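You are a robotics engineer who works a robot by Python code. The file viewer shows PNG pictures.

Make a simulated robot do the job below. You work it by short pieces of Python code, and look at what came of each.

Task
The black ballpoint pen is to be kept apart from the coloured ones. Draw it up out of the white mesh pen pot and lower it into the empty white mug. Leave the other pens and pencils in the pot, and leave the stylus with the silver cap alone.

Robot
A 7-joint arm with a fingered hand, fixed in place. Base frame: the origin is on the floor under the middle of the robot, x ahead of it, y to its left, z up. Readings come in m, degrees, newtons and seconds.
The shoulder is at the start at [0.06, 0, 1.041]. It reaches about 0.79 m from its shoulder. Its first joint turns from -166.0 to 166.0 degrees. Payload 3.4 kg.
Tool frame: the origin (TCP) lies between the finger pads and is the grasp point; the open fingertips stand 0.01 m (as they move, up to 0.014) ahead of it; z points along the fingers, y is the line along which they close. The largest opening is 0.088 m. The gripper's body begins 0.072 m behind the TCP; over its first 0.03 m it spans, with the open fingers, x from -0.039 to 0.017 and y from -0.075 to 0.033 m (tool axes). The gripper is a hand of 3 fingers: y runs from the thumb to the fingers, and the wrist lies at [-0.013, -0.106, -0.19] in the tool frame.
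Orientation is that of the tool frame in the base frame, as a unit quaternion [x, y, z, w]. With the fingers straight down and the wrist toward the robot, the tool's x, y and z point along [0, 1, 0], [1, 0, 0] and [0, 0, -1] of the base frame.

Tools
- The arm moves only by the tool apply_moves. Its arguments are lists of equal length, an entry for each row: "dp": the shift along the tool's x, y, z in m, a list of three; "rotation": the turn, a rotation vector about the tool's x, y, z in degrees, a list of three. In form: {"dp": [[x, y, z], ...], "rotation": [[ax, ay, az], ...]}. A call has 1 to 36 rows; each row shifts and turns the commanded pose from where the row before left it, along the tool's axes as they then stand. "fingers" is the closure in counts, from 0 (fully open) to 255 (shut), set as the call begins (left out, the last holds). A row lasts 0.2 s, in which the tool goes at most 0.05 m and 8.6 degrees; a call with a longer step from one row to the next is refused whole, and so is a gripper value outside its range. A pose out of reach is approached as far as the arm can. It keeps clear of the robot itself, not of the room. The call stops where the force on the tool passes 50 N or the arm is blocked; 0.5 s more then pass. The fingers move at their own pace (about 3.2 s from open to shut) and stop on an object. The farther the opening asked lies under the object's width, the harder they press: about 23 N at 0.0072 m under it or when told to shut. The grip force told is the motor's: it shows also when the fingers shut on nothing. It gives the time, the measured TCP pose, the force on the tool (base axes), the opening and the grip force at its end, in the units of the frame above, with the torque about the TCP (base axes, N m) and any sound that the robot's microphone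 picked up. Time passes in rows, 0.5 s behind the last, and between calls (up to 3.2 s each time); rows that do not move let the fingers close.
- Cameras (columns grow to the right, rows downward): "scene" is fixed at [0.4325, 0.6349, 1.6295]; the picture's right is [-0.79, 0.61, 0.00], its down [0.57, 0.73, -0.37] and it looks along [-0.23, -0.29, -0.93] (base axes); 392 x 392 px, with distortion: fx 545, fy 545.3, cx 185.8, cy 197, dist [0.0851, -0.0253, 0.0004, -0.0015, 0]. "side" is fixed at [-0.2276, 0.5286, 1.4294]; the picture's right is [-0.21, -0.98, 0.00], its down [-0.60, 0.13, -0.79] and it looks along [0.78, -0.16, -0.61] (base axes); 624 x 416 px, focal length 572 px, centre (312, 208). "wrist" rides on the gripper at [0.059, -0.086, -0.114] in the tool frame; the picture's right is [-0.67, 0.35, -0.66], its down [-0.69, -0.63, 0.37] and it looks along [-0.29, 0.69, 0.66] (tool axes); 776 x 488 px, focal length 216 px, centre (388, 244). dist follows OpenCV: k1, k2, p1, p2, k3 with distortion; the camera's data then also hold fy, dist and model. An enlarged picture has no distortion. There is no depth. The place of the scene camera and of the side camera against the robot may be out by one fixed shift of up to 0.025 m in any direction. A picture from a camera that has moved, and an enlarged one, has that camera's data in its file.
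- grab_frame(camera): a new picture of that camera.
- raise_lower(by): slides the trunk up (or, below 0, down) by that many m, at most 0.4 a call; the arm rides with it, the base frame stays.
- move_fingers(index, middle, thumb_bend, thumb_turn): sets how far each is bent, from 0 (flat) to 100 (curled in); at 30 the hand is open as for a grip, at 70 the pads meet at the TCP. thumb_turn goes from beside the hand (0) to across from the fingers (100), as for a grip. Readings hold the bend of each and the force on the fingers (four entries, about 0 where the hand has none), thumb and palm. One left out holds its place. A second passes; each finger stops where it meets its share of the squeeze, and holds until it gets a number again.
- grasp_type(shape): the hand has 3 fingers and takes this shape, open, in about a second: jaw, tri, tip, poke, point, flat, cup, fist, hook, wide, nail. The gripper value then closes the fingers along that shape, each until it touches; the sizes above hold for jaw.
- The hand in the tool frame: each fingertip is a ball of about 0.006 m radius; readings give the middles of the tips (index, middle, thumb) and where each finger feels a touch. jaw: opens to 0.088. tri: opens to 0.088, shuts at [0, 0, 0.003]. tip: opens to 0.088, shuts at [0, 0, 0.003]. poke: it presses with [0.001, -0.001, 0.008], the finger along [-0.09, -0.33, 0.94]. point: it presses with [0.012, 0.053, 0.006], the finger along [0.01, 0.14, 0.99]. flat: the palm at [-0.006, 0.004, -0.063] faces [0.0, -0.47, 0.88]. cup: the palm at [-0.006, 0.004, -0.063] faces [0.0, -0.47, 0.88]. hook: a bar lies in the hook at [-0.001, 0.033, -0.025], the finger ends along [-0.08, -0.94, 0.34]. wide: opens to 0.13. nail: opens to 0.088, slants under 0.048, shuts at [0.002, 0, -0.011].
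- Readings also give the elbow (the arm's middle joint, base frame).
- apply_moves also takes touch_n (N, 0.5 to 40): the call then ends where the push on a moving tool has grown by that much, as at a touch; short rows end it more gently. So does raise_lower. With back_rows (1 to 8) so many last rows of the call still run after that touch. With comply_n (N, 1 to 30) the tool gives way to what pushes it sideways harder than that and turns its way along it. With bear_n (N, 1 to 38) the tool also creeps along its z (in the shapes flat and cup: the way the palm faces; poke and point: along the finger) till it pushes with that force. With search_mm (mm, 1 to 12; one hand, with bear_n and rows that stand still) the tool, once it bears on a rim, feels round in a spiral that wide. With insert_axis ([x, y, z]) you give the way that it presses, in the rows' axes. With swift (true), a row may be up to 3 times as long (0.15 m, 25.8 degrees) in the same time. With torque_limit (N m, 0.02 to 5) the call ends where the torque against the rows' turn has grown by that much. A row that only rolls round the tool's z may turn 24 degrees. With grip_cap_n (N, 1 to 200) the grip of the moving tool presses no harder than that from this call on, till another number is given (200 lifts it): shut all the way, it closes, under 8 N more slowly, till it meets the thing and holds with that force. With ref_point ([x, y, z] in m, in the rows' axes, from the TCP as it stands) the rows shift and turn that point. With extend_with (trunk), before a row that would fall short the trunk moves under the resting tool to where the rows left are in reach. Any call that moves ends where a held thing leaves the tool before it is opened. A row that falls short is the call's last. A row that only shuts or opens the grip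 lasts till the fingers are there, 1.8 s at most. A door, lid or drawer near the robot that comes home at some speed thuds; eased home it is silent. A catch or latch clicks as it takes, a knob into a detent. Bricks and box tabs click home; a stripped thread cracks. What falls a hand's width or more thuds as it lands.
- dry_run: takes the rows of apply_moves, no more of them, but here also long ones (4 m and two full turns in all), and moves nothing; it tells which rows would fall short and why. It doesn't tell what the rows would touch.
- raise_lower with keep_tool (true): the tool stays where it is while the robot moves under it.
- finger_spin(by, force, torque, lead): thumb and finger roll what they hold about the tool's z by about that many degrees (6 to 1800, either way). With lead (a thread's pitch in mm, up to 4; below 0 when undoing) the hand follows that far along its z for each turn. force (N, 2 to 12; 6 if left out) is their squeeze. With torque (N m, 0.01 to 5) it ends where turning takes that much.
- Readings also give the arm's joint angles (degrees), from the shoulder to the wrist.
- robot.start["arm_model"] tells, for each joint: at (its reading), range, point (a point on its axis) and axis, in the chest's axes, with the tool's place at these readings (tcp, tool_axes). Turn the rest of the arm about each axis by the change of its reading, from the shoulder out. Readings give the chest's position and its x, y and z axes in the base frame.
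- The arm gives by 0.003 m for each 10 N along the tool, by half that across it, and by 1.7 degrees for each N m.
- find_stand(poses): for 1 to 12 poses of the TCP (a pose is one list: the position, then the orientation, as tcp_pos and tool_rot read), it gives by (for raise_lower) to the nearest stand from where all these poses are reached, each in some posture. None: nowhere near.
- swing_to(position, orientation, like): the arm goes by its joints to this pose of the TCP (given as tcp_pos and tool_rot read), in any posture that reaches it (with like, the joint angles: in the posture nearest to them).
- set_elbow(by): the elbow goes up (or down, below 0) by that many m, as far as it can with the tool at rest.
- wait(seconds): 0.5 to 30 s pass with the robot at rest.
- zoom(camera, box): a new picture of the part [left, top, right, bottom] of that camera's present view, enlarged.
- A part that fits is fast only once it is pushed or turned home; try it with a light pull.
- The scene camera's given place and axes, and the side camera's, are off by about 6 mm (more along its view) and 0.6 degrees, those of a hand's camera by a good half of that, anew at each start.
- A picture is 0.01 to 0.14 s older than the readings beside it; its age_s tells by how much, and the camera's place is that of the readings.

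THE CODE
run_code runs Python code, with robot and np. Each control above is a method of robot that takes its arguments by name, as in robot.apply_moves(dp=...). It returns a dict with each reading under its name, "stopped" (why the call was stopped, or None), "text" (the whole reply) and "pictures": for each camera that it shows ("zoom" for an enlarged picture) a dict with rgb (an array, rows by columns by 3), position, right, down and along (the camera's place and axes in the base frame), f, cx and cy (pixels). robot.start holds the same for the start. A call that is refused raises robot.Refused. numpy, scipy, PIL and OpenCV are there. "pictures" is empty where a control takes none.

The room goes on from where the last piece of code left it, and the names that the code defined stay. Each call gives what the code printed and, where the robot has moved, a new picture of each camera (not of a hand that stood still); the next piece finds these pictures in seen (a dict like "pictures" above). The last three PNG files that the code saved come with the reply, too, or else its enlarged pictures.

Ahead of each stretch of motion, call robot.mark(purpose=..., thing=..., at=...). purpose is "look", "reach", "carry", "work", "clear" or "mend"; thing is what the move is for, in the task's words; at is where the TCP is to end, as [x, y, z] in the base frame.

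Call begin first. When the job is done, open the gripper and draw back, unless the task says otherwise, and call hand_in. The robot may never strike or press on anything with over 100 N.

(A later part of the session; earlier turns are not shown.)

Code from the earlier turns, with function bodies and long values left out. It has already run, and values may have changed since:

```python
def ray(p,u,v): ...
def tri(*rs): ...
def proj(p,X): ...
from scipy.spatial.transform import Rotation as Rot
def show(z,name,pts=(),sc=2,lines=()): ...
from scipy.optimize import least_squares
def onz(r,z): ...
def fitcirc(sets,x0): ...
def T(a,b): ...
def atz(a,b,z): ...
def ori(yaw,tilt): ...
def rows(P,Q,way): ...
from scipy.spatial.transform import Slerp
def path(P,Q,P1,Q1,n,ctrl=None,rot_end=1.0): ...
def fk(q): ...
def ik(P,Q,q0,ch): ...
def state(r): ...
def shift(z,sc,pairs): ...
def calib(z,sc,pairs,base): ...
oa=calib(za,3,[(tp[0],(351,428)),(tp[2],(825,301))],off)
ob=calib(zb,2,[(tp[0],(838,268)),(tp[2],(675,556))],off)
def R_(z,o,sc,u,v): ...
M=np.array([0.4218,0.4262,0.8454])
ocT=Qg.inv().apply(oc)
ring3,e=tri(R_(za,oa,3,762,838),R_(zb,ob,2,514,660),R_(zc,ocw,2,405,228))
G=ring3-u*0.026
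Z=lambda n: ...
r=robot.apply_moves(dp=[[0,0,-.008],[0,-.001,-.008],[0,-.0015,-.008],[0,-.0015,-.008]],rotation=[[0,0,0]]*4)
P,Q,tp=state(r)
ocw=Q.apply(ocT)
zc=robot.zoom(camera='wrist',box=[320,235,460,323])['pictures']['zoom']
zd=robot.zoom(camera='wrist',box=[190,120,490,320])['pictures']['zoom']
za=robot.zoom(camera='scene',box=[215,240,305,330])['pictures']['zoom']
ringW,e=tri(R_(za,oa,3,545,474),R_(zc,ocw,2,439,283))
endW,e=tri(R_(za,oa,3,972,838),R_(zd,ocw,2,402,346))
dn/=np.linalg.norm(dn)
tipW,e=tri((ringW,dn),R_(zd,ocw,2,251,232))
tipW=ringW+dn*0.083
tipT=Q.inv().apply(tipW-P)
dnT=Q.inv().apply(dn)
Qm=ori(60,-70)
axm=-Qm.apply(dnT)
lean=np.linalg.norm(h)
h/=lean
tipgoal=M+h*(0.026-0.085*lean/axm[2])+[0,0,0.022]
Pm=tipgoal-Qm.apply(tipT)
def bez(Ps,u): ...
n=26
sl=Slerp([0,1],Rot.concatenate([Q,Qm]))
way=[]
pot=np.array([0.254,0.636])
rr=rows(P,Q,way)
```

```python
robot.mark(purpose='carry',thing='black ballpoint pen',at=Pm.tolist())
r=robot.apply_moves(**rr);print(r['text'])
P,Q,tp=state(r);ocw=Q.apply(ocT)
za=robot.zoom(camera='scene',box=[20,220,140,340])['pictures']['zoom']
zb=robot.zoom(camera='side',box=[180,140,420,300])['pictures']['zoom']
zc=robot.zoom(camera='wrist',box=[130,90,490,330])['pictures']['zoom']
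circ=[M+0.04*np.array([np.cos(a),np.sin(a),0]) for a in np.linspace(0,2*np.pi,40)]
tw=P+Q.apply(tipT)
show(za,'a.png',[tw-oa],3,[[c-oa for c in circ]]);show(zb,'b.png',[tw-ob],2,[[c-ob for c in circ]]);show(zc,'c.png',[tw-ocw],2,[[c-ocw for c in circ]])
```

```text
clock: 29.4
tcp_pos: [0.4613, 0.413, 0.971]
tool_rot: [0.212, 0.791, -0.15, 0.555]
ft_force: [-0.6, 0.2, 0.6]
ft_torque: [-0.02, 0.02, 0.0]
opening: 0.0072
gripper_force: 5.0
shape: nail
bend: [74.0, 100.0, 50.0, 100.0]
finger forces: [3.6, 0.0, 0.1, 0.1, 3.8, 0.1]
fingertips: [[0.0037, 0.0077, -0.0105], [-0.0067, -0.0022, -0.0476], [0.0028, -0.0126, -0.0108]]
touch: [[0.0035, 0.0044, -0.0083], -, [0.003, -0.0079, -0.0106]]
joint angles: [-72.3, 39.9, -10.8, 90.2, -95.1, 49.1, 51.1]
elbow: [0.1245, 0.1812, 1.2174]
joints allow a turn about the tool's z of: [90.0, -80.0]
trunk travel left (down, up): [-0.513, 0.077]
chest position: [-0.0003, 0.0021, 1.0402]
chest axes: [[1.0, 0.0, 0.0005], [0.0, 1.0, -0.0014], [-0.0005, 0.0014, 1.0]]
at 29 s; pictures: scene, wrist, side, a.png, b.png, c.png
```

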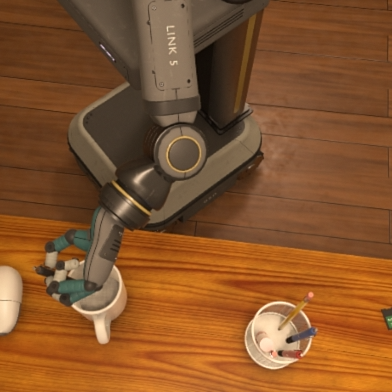

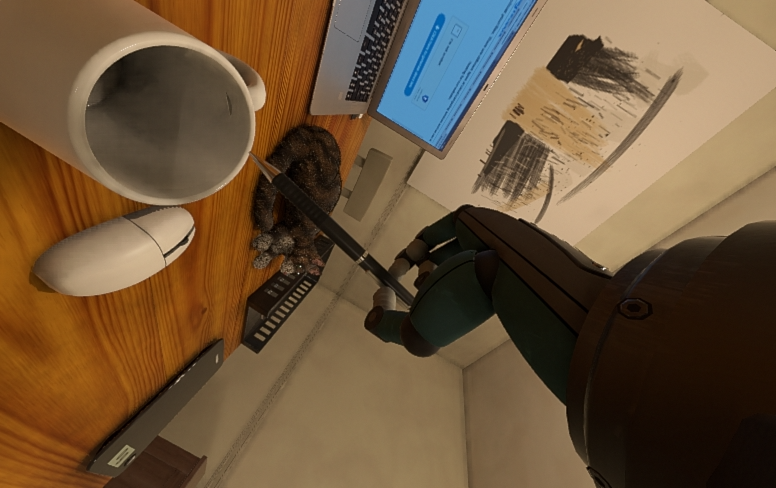

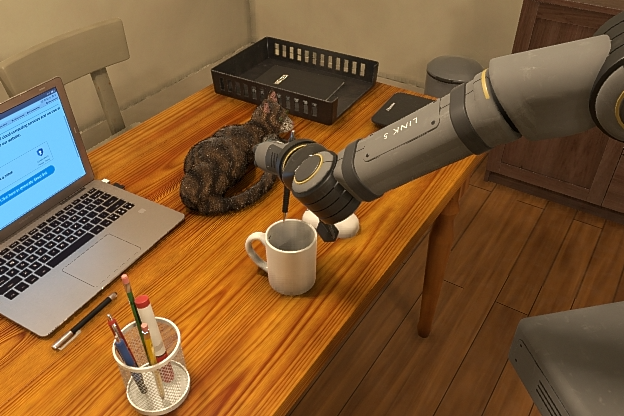

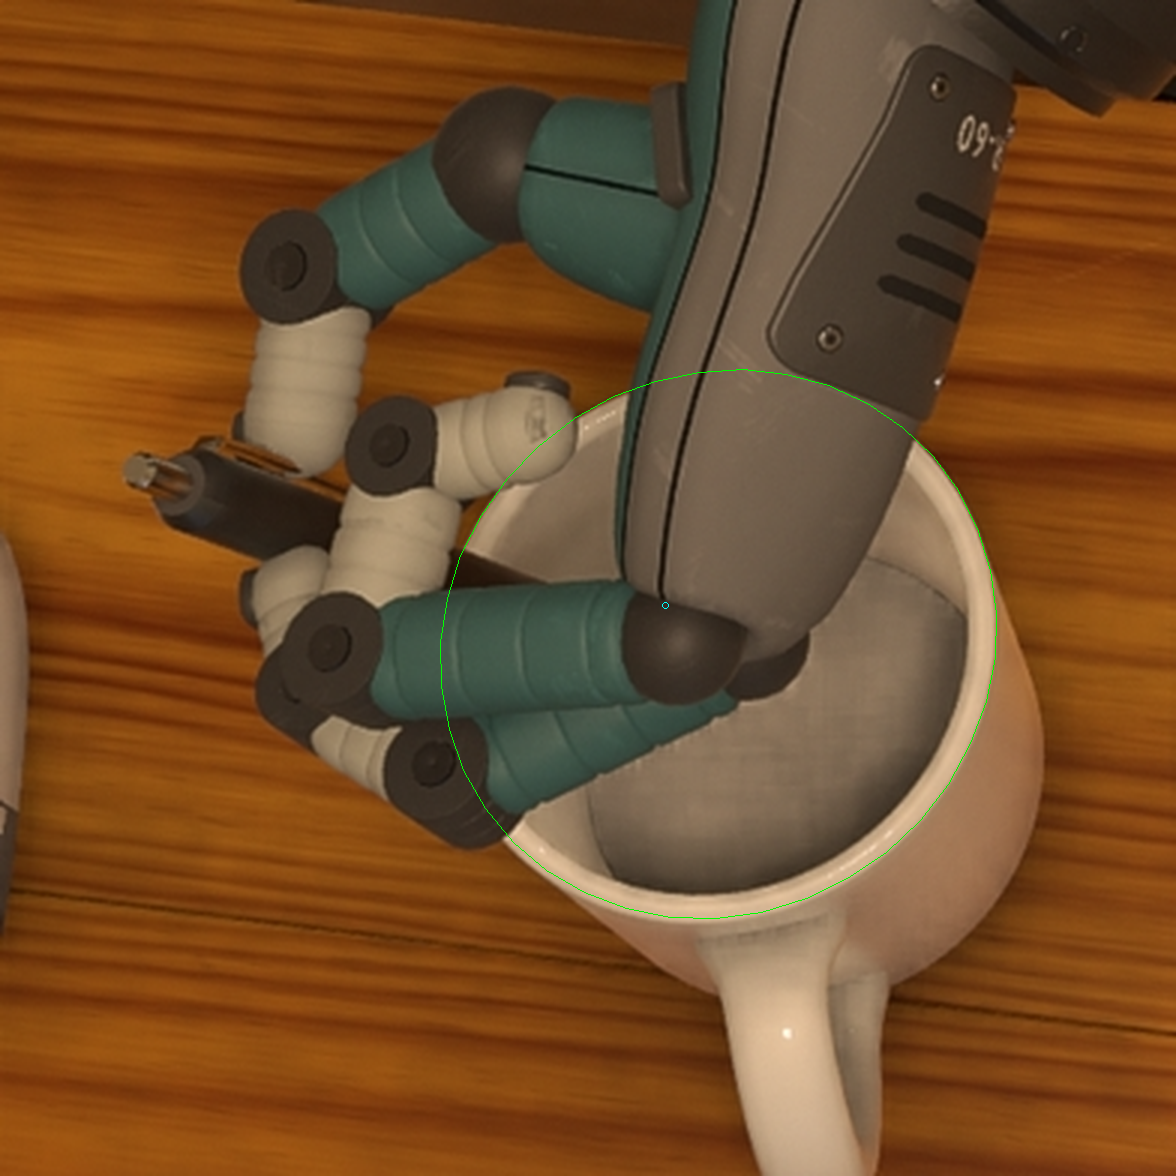

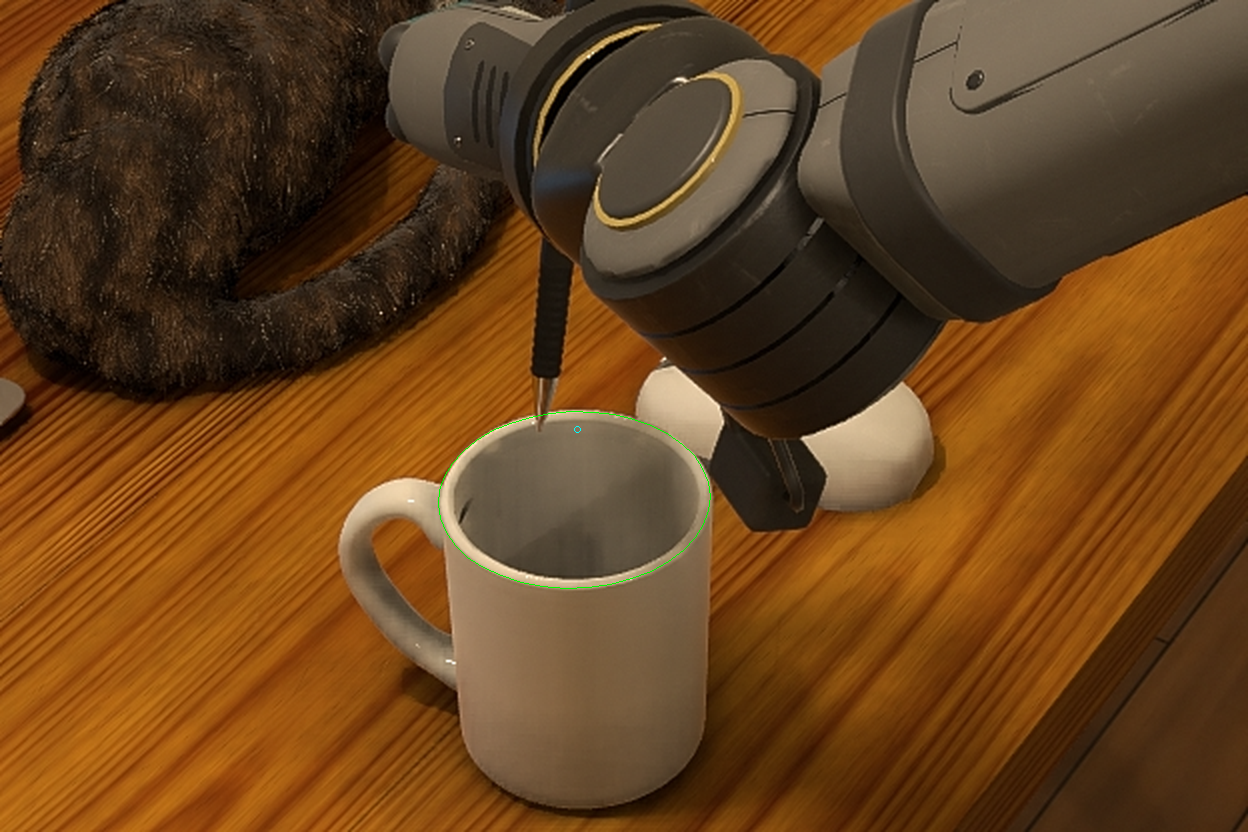

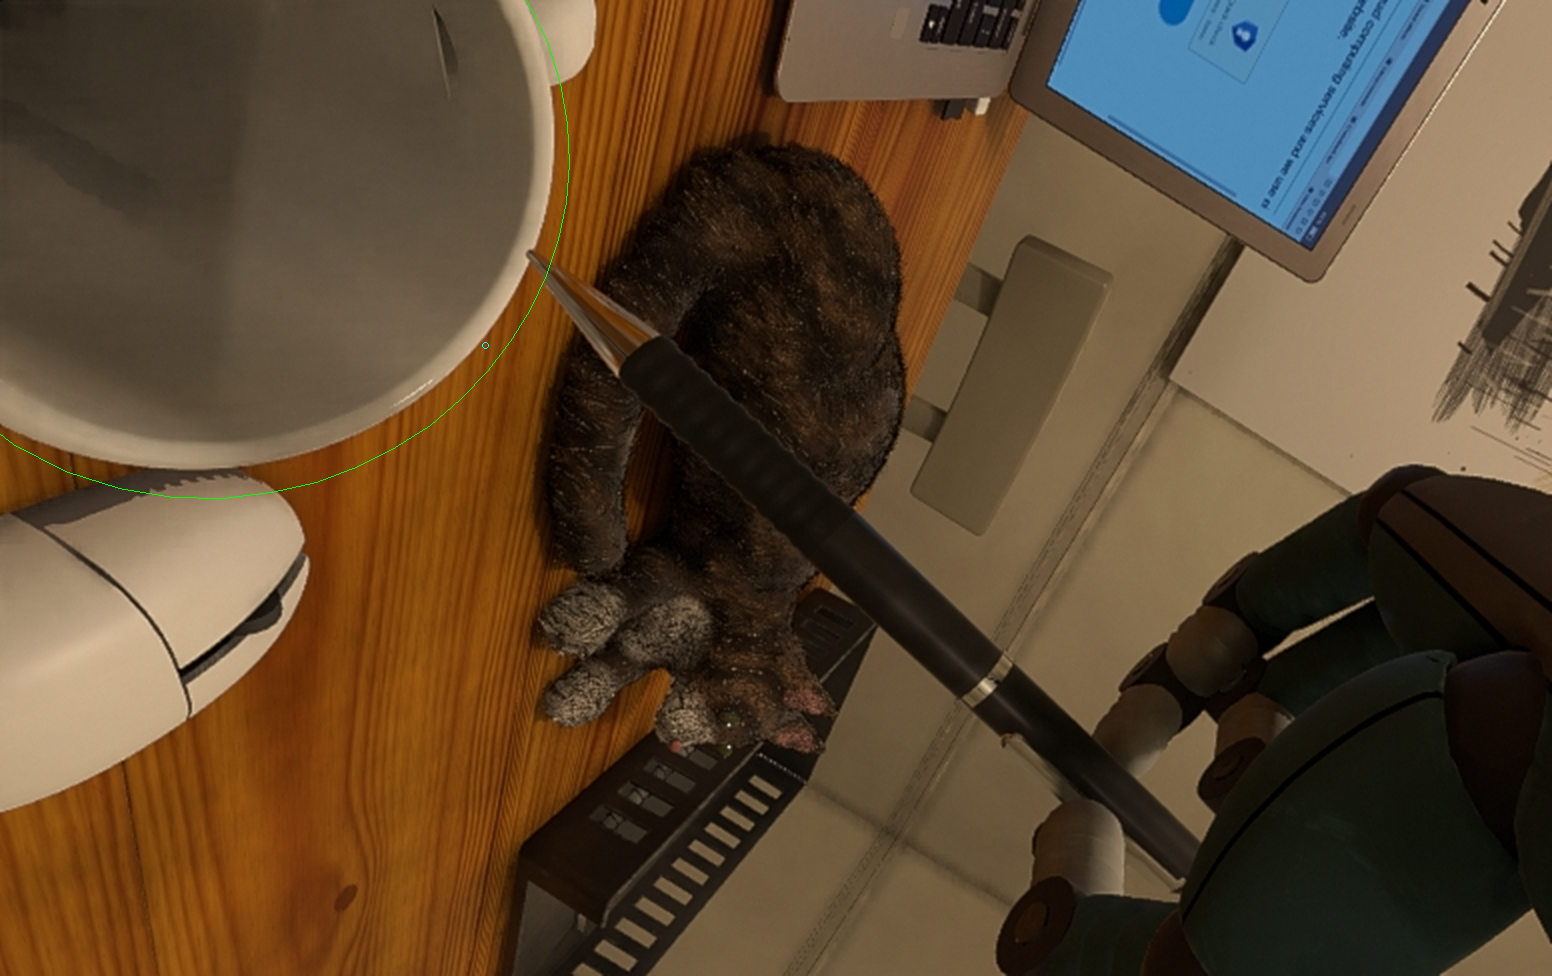

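```python
gp=P+Q.apply([0.0033,-0.0005,-0.009])
def dist(X,r_): o,d=r_;return np.cross(X-o,d)
def f(x):
    c=x[:3];dn=Rot.from_rotvec([x[3],x[4],0]).apply([0,0,-1])
    return np.r_[dist(c+dn*0.108,R_(zb,ob,2,540,432)),dist(c+dn*0.108,R_(zc,ocw,2,529,252)),dist(c+dn*0.0245,R_(zc,ocw,2,987,680)),dist(c-dn*0.0345,R_(za,oa,3,139,471)),c-gp]
q=least_squares(f,[*gp,0,0.2]);print(q.x,np.abs(q.fun).max())
c=q.x[:3];dn=Rot.from_rotvec([q.x[3],q.x[4],0]).apply([0,0,-1]);tipW=c+dn*.108
print(c,dn,np.degrees(np.arccos(-dn[2])),tipW,tipW-M,Q.inv().apply(dn))
```

```text
[0.4537 0.4184 0.9699 0.167  0.295 ] 0.0023218886655264614
[0.4537 0.4184 0.9699] [-0.2894  0.1638 -0.9431] 19.42266384106907 [0.4224 0.4361 0.868 ] [0.0006 0.0099 0.0226] [ 1.     -0.0015  0.0076]
at 29 s; pictures: none, as the robot has not moved
```

```python
tipT=Q.inv().apply(tipW-P);dnT=Q.inv().apply(dn)
Qf=ori(60,-75)
axm=-Qf.apply(dnT);h=np.r_[axm[:2],0];lean=np.linalg.norm(h);h/=lean
tg=M+h*(0.0265-0.085*lean/axm[2]);tg[2]=0.767
Pf=tg-Qf.apply(tipT);print(tg,Pf,np.degrees(np.arcsin(lean)))
way=path(P,Q,Pf,Qf,10);rr=rows(P,Q,way)
t=robot.dry_run(**rr)['text'];assert t.startswith('every row'),t
robot.mark(purpose='carry',thing='black ballpoint pen',at=(Pf-[0,0,.007]).tolist())
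r=robot.apply_moves(**rr);print(r['tcp_pos'],r['ft_force'],r['finger forces'],r['stopped'])
if r['stopped'] is None and r['ft_force'][2]<1.5:
    r=robot.apply_moves(dp=[Qf.inv().apply([0,0,-.002]).tolist()]*6,rotation=[[0,0,0]]*6,touch_n=1.0);print(r['text'])
P,Q,tp=state(r);ocw=Q.apply(ocT);tw=P+Q.apply(tipT);print('tip',tw)
za=robot.zoom(camera='scene',box=[40,240,140,340])['pictures']['zoom']
zb=robot.zoom(camera='side',box=[210,180,390,300])['pictures']['zoom']
zc=robot.zoom(camera='wrist',box=[250,170,490,330])['pictures']['zoom']
show(za,'a.png',[tw-oa],3);show(zb,'b.png',[tw-ob],2);show(zc,'c.png',[tw-ocw],2)
```

```text
[0.4256 0.424  0.767 ] [0.4567 0.4053 0.8734] 14.562703722626265
[0.4572, 0.4066, 0.8728] [-0.4, 0.7, -0.5] [3.6, 0.0, 0.0, 0.0, 3.8, 0.0] None
clock: 33.9
tcp_pos: [0.4565, 0.406, 0.8622]
tool_rot: [0.208, 0.768, -0.155, 0.586]
ft_force: [0.0, 0.6, 0.5]
ft_torque: [-0.02, 0.02, -0.01]
opening: 0.0073
gripper_force: 4.9
shape: nail
bend: [74.0, 100.0, 50.0, 100.0]
finger forces: [4.2, 0.0, 0.0, 0.1, 4.4, 0.1]
fingertips: [[0.0037, 0.0077, -0.0105], [-0.0067, -0.0022, -0.0476], [0.0016, -0.0138, -0.0112]]
touch: [[0.0018, 0.0036, -0.0101], -, [0.0031, -0.0084, -0.0109]]
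joint angles: [-74.2, 56.8, -12.1, 88.2, -103.9, 54.8, 67.9]
elbow: [0.1278, 0.227, 1.1561]
joints allow a turn about the tool's z of: [80.0, -90.0]
trunk travel left (down, up): [-0.513, 0.077]
chest position: [-0.0004, 0.0021, 1.0402]
chest axes: [[1.0, 0.0, 0.0005], [0.0, 1.0, -0.0014], [-0.0005, 0.0014, 1.0]]
stopped in row 6: the force on the tool changed by as much as was asked; the commanded pose now lies on the row's line, as far along as the tool got
tip [0.4251 0.4257 0.756 ]
at 34 s; pictures: scene, wrist, side, a.png, b.png, c.png
```

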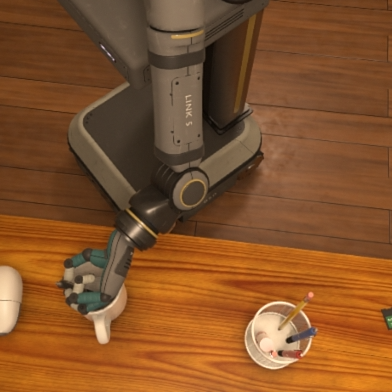

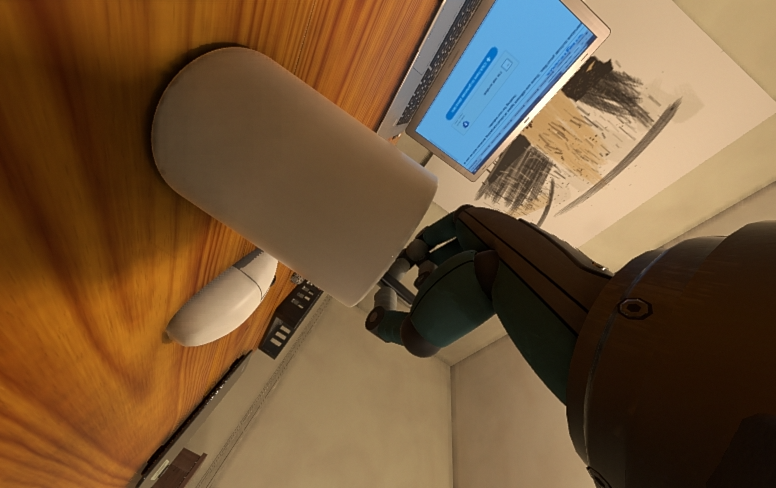

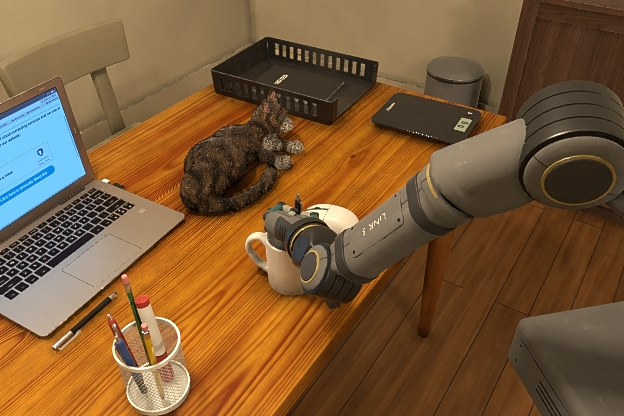

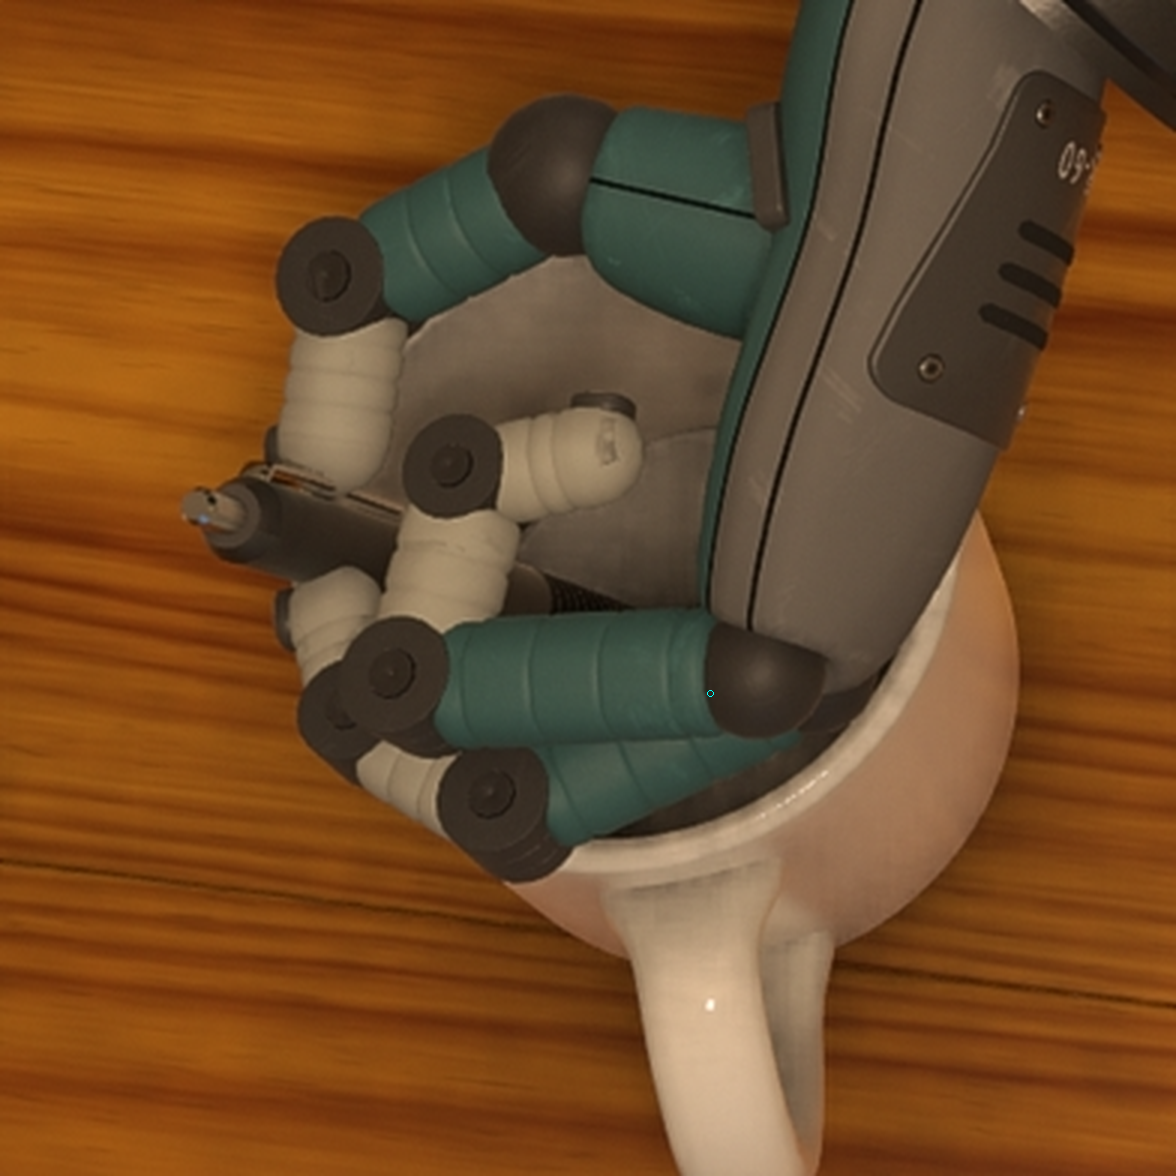

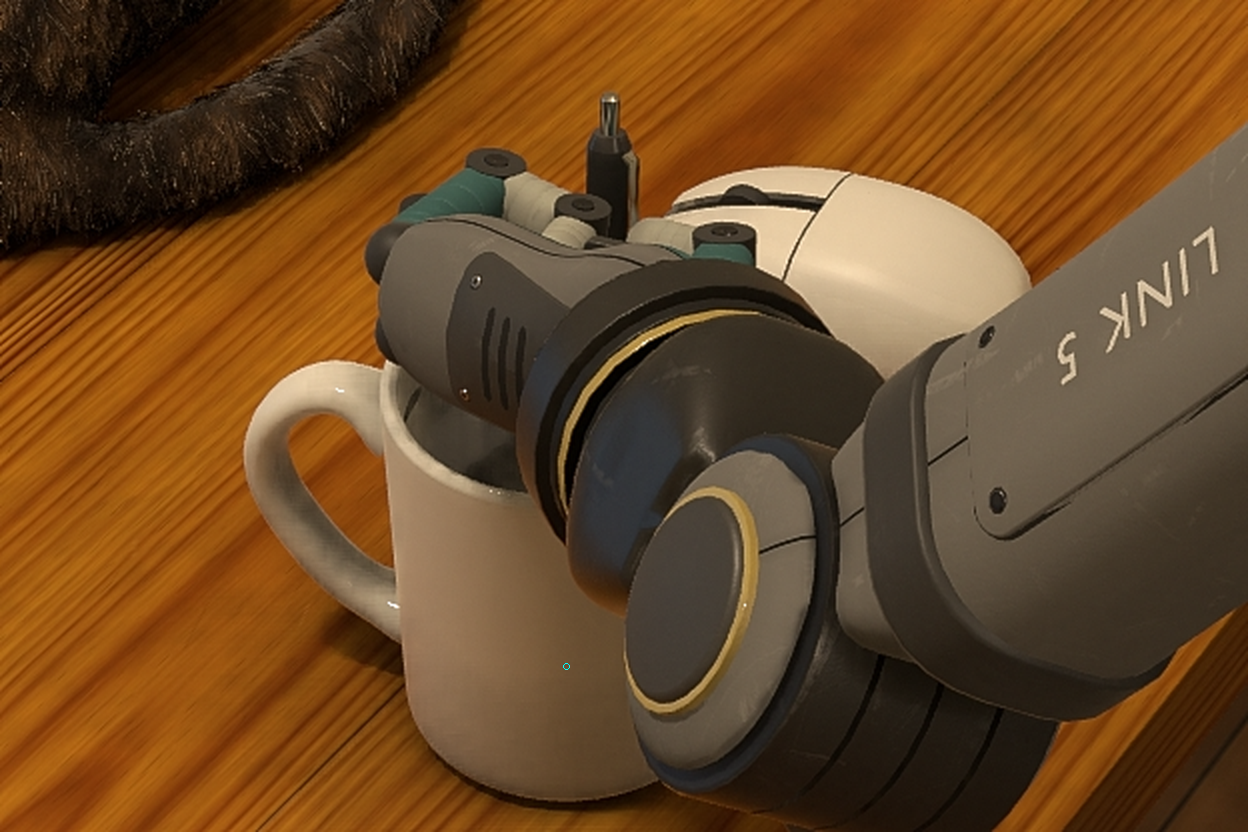

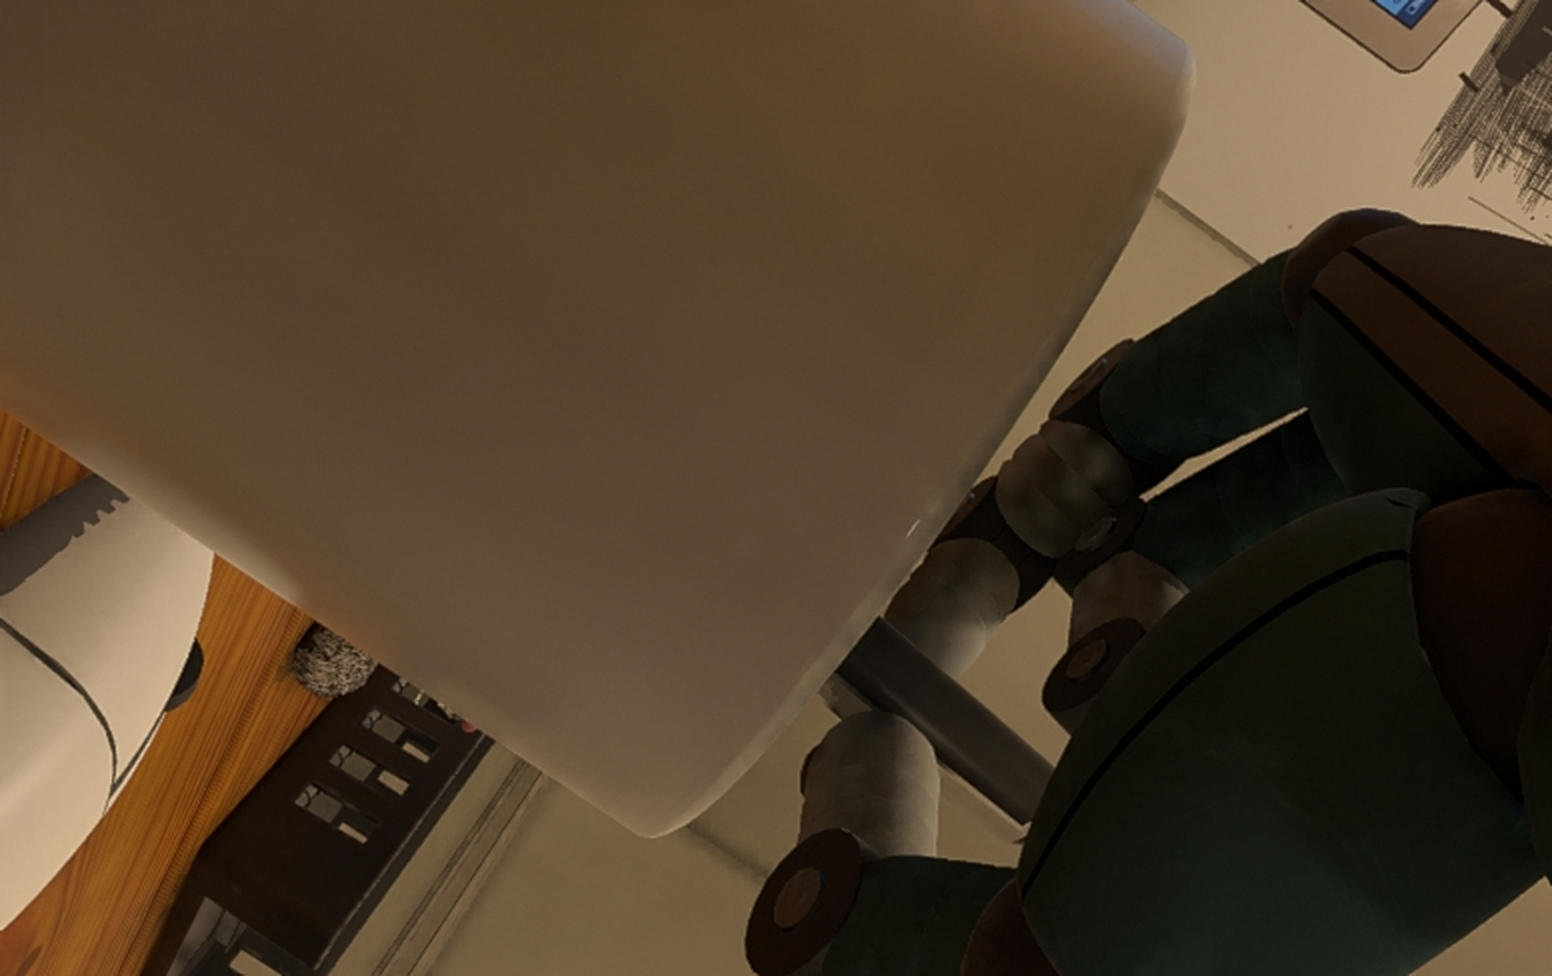

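```python
back=-Qf.apply([0,0,1]);back[2]=0;back/=np.linalg.norm(back)
Pe=P+back*0.10+[0,0,.11]
way=path(P,Q,Pe,Q,9,ctrl=P+back*0.06+[0,0,.035]);rr=rows(P,Q,way)
t=robot.dry_run(**rr)['text'];print(t)
robot.mark(purpose='clear',thing='black ballpoint pen',at=Pe.tolist())
r=robot.apply_moves(**Z(1),fingers=150);print(r['text'])
za=robot.zoom(camera='scene',box=[40,240,140,340])['pictures']['zoom'];show(za,'a.png',[],3)
```

```text
every row is in reach
fingertips at the last pose, as now bent (base frame): [[0.364, 0.468, 0.972], [0.33, 0.476, 0.991], [0.353, 0.45, 0.973]]
clock: 35.3
tcp_pos: [0.4563, 0.4055, 0.8618]
tool_rot: [0.206, 0.766, -0.158, 0.588]
ft_force: [-0.1, -0.1, 0.2]
mean force: [0.07, -0.24, 0.27]
ft_torque: [-0.01, 0.0, 0.01]
opening: 0.0364
gripper_force: 0.1
shape: nail
bend: [62.0, 94.0, 41.0, 100.0]
finger forces: [0.0, 0.0, 0.0, 0.0, 0.0, 0.1]
fingertips: [[0.0012, 0.0243, -0.0103], [-0.0071, -0.0033, -0.0396], [0.0008, -0.0249, -0.0121]]
joint angles: [-74.4, 57.0, -12.2, 88.2, -104.0, 55.1, 67.9]
elbow: [0.1305, 0.2233, 1.152]
joints allow a turn about the tool's z of: [80.0, -90.0]
trunk travel left (down, up): [-0.513, 0.077]
chest position: [-0.0003, 0.0022, 1.0402]
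chest axes: [[1.0, 0.0, 0.0005], [0.0, 1.0, -0.0014], [-0.0005, 0.0014, 1.0]]
at 35 s; pictures: scene, wrist, side, a.png
```

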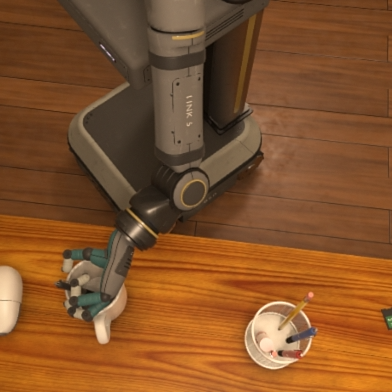

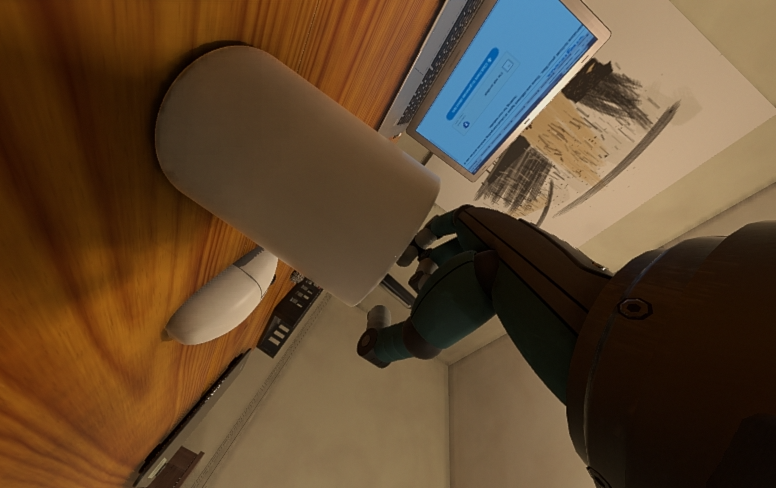

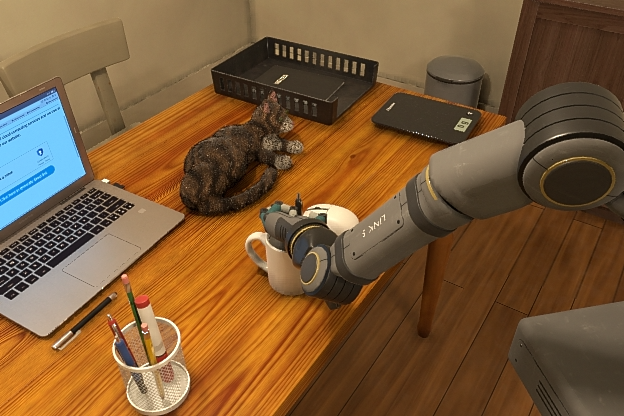

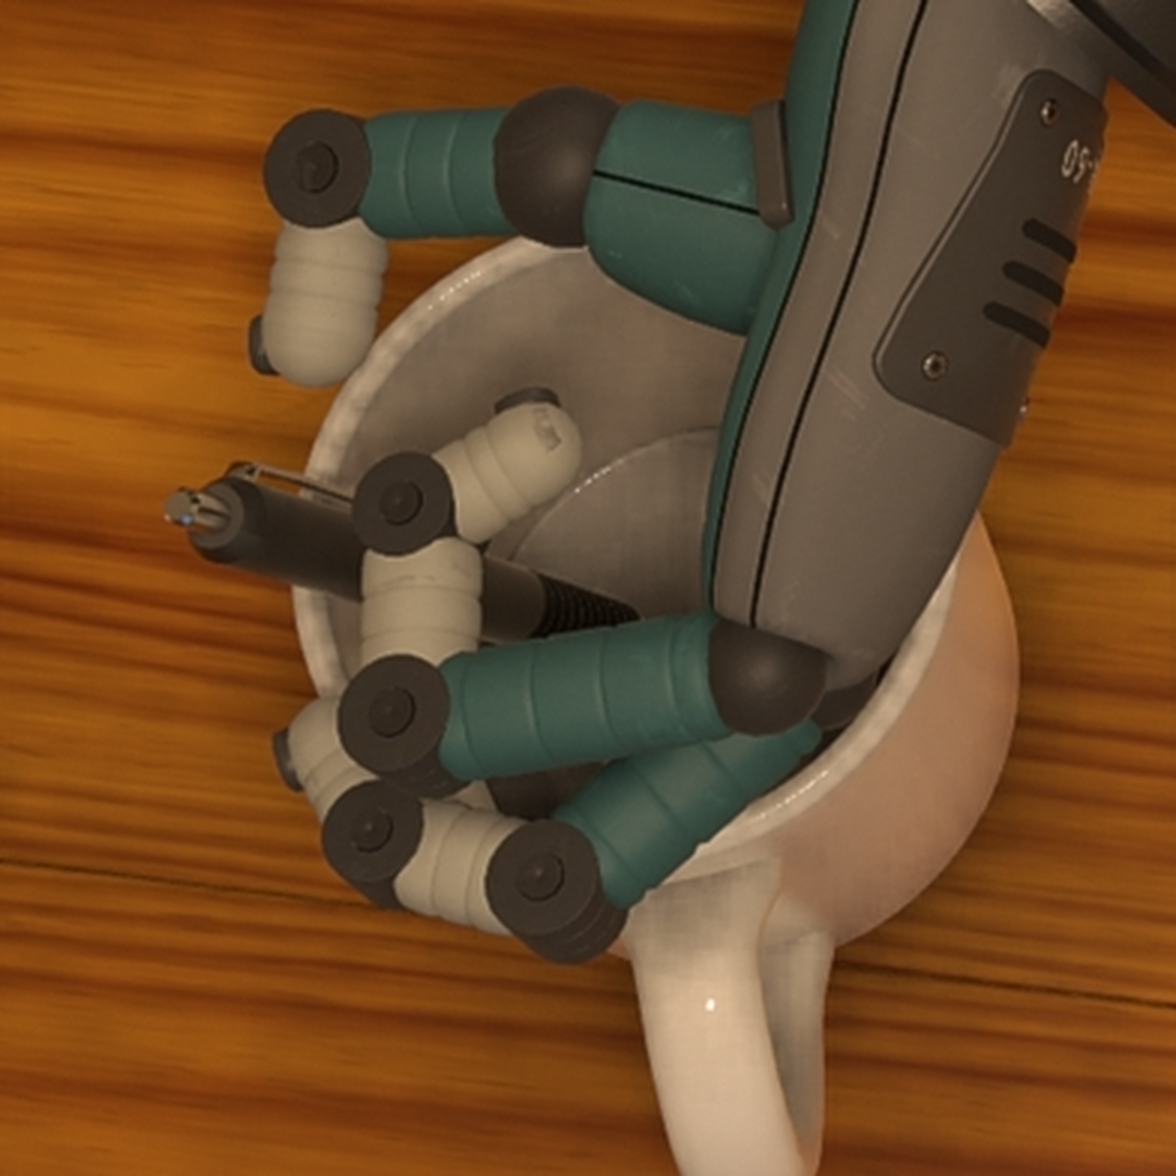

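```python
robot.mark(purpose='clear',thing='black ballpoint pen',at=Pe.tolist())
r=robot.apply_moves(**rr,fingers=0);print(r['text'])
za=robot.zoom(camera='scene',box=[40,245,140,345])['pictures']['zoom'];show(za,'a.png',[],2)
zp=robot.zoom(camera='scene',box=[235,280,335,380])['pictures']['zoom'];show(zp,'b.png',[],2)
zb=robot.zoom(camera='side',box=[20,185,365,415])['pictures']['zoom'];show(zb,'c.png',[],2)
```

```text
clock: 37.7
tcp_pos: [0.3688, 0.456, 0.9723]
tool_rot: [0.206, 0.766, -0.158, 0.588]
ft_force: [0.5, 0.1, 0.1]
ft_torque: [0.01, 0.02, 0.01]
opening: 0.088
gripper_force: 0.1
shape: nail
bend: [30.0, 93.0, 30.0, 97.0]
finger forces: [0.0, 0.1, 0.1, 0.1, 0.0, 0.1]
fingertips: [[-0.0003, 0.0485, 0.0012], [-0.007, -0.0028, -0.0393], [0.0001, -0.0493, 0.001]]
joint angles: [-81.9, 43.5, -6.0, 86.3, -90.6, 64.3, 47.7]
elbow: [0.0933, 0.2005, 1.2078]
joints allow a turn about the tool's z of: [90.0, -80.0]
trunk travel left (down, up): [-0.513, 0.077]
chest position: [-0.0005, 0.0022, 1.0402]
chest axes: [[1.0, 0.0, 0.0007], [0.0, 1.0, -0.0015], [-0.0007, 0.0015, 1.0]]
at 38 s; pictures: scene, wrist, side, a.png, b.png, c.png
```

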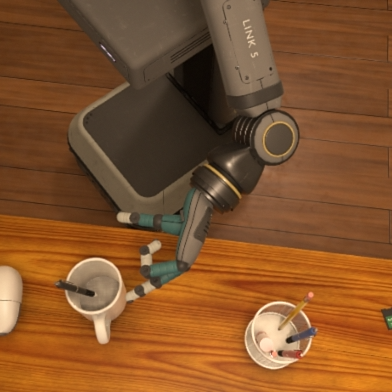

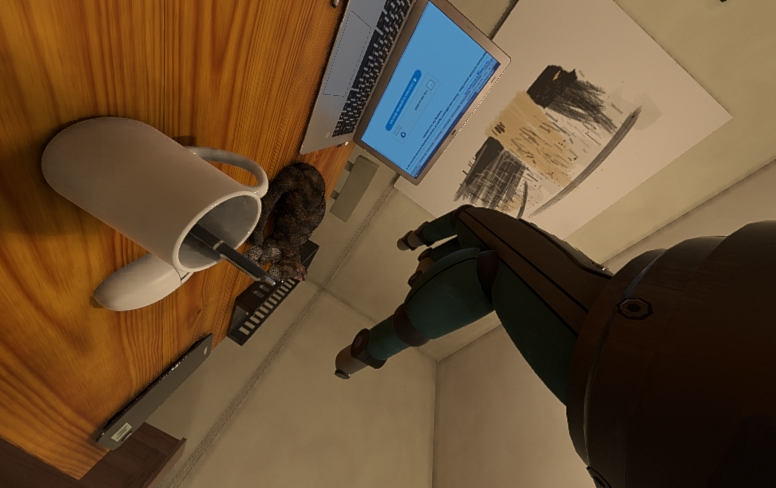

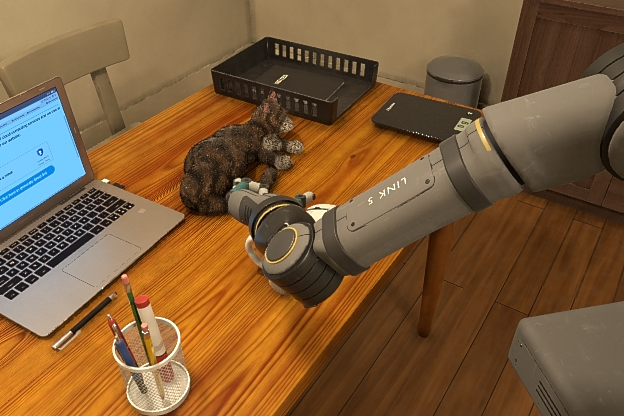

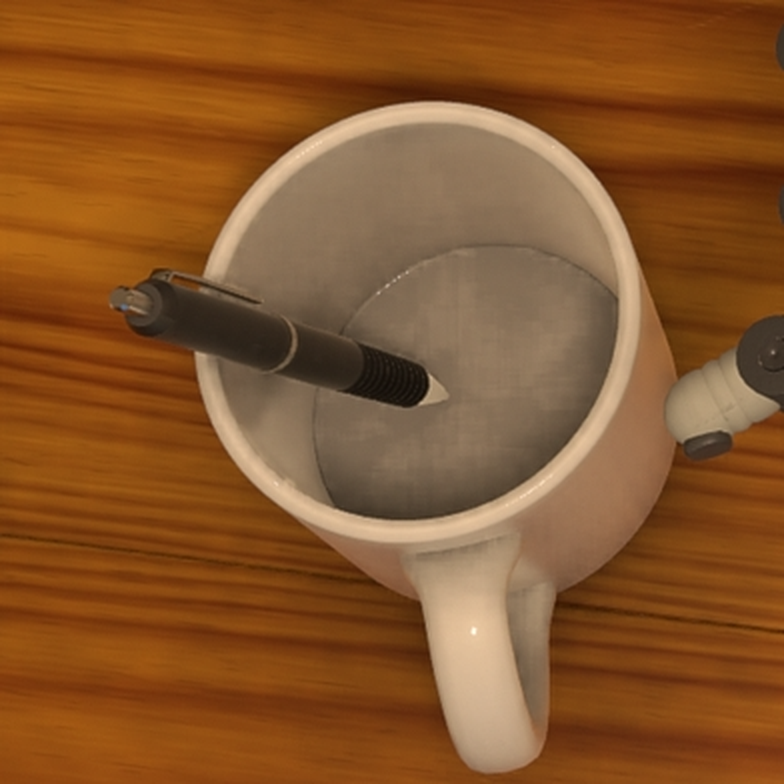

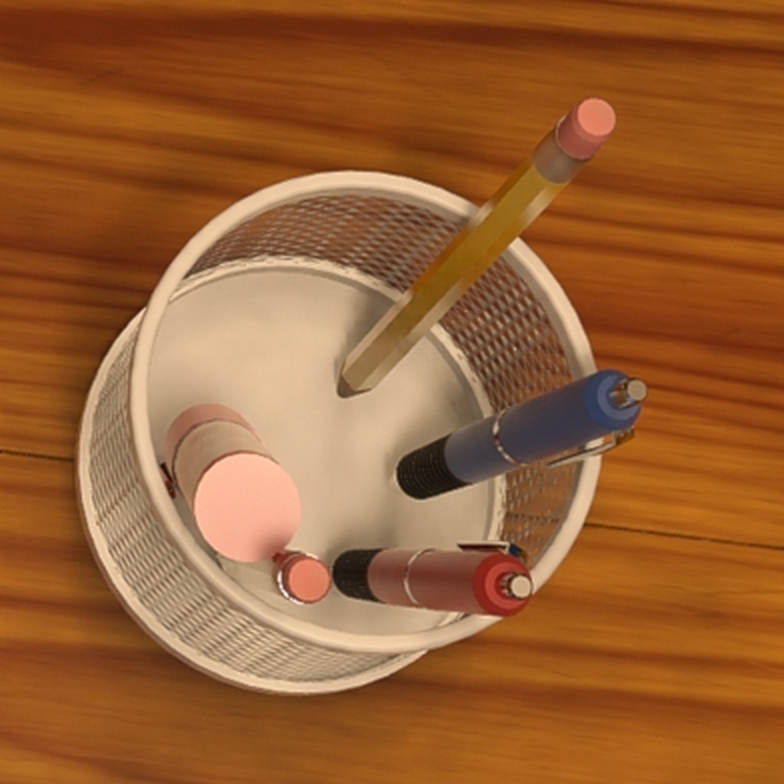

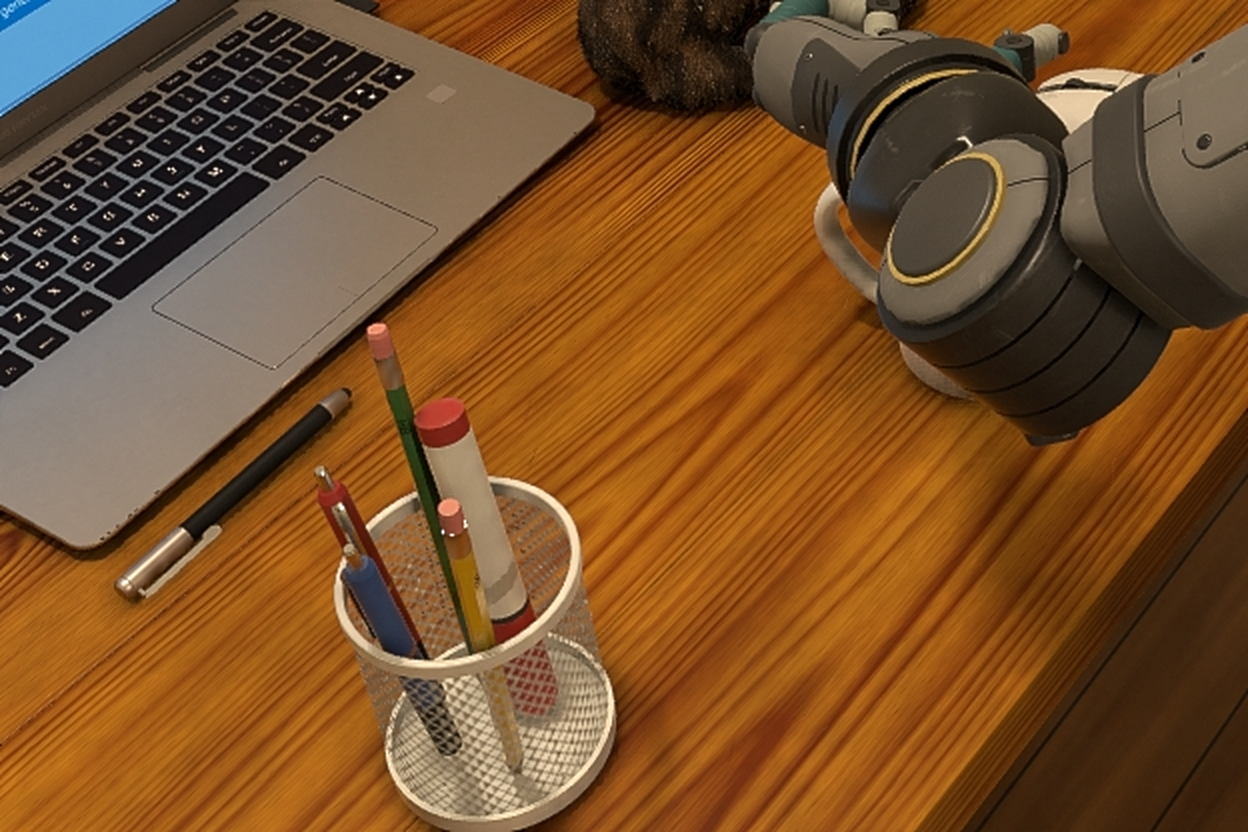

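Request:
hand_in()

```text
Handed in.
```

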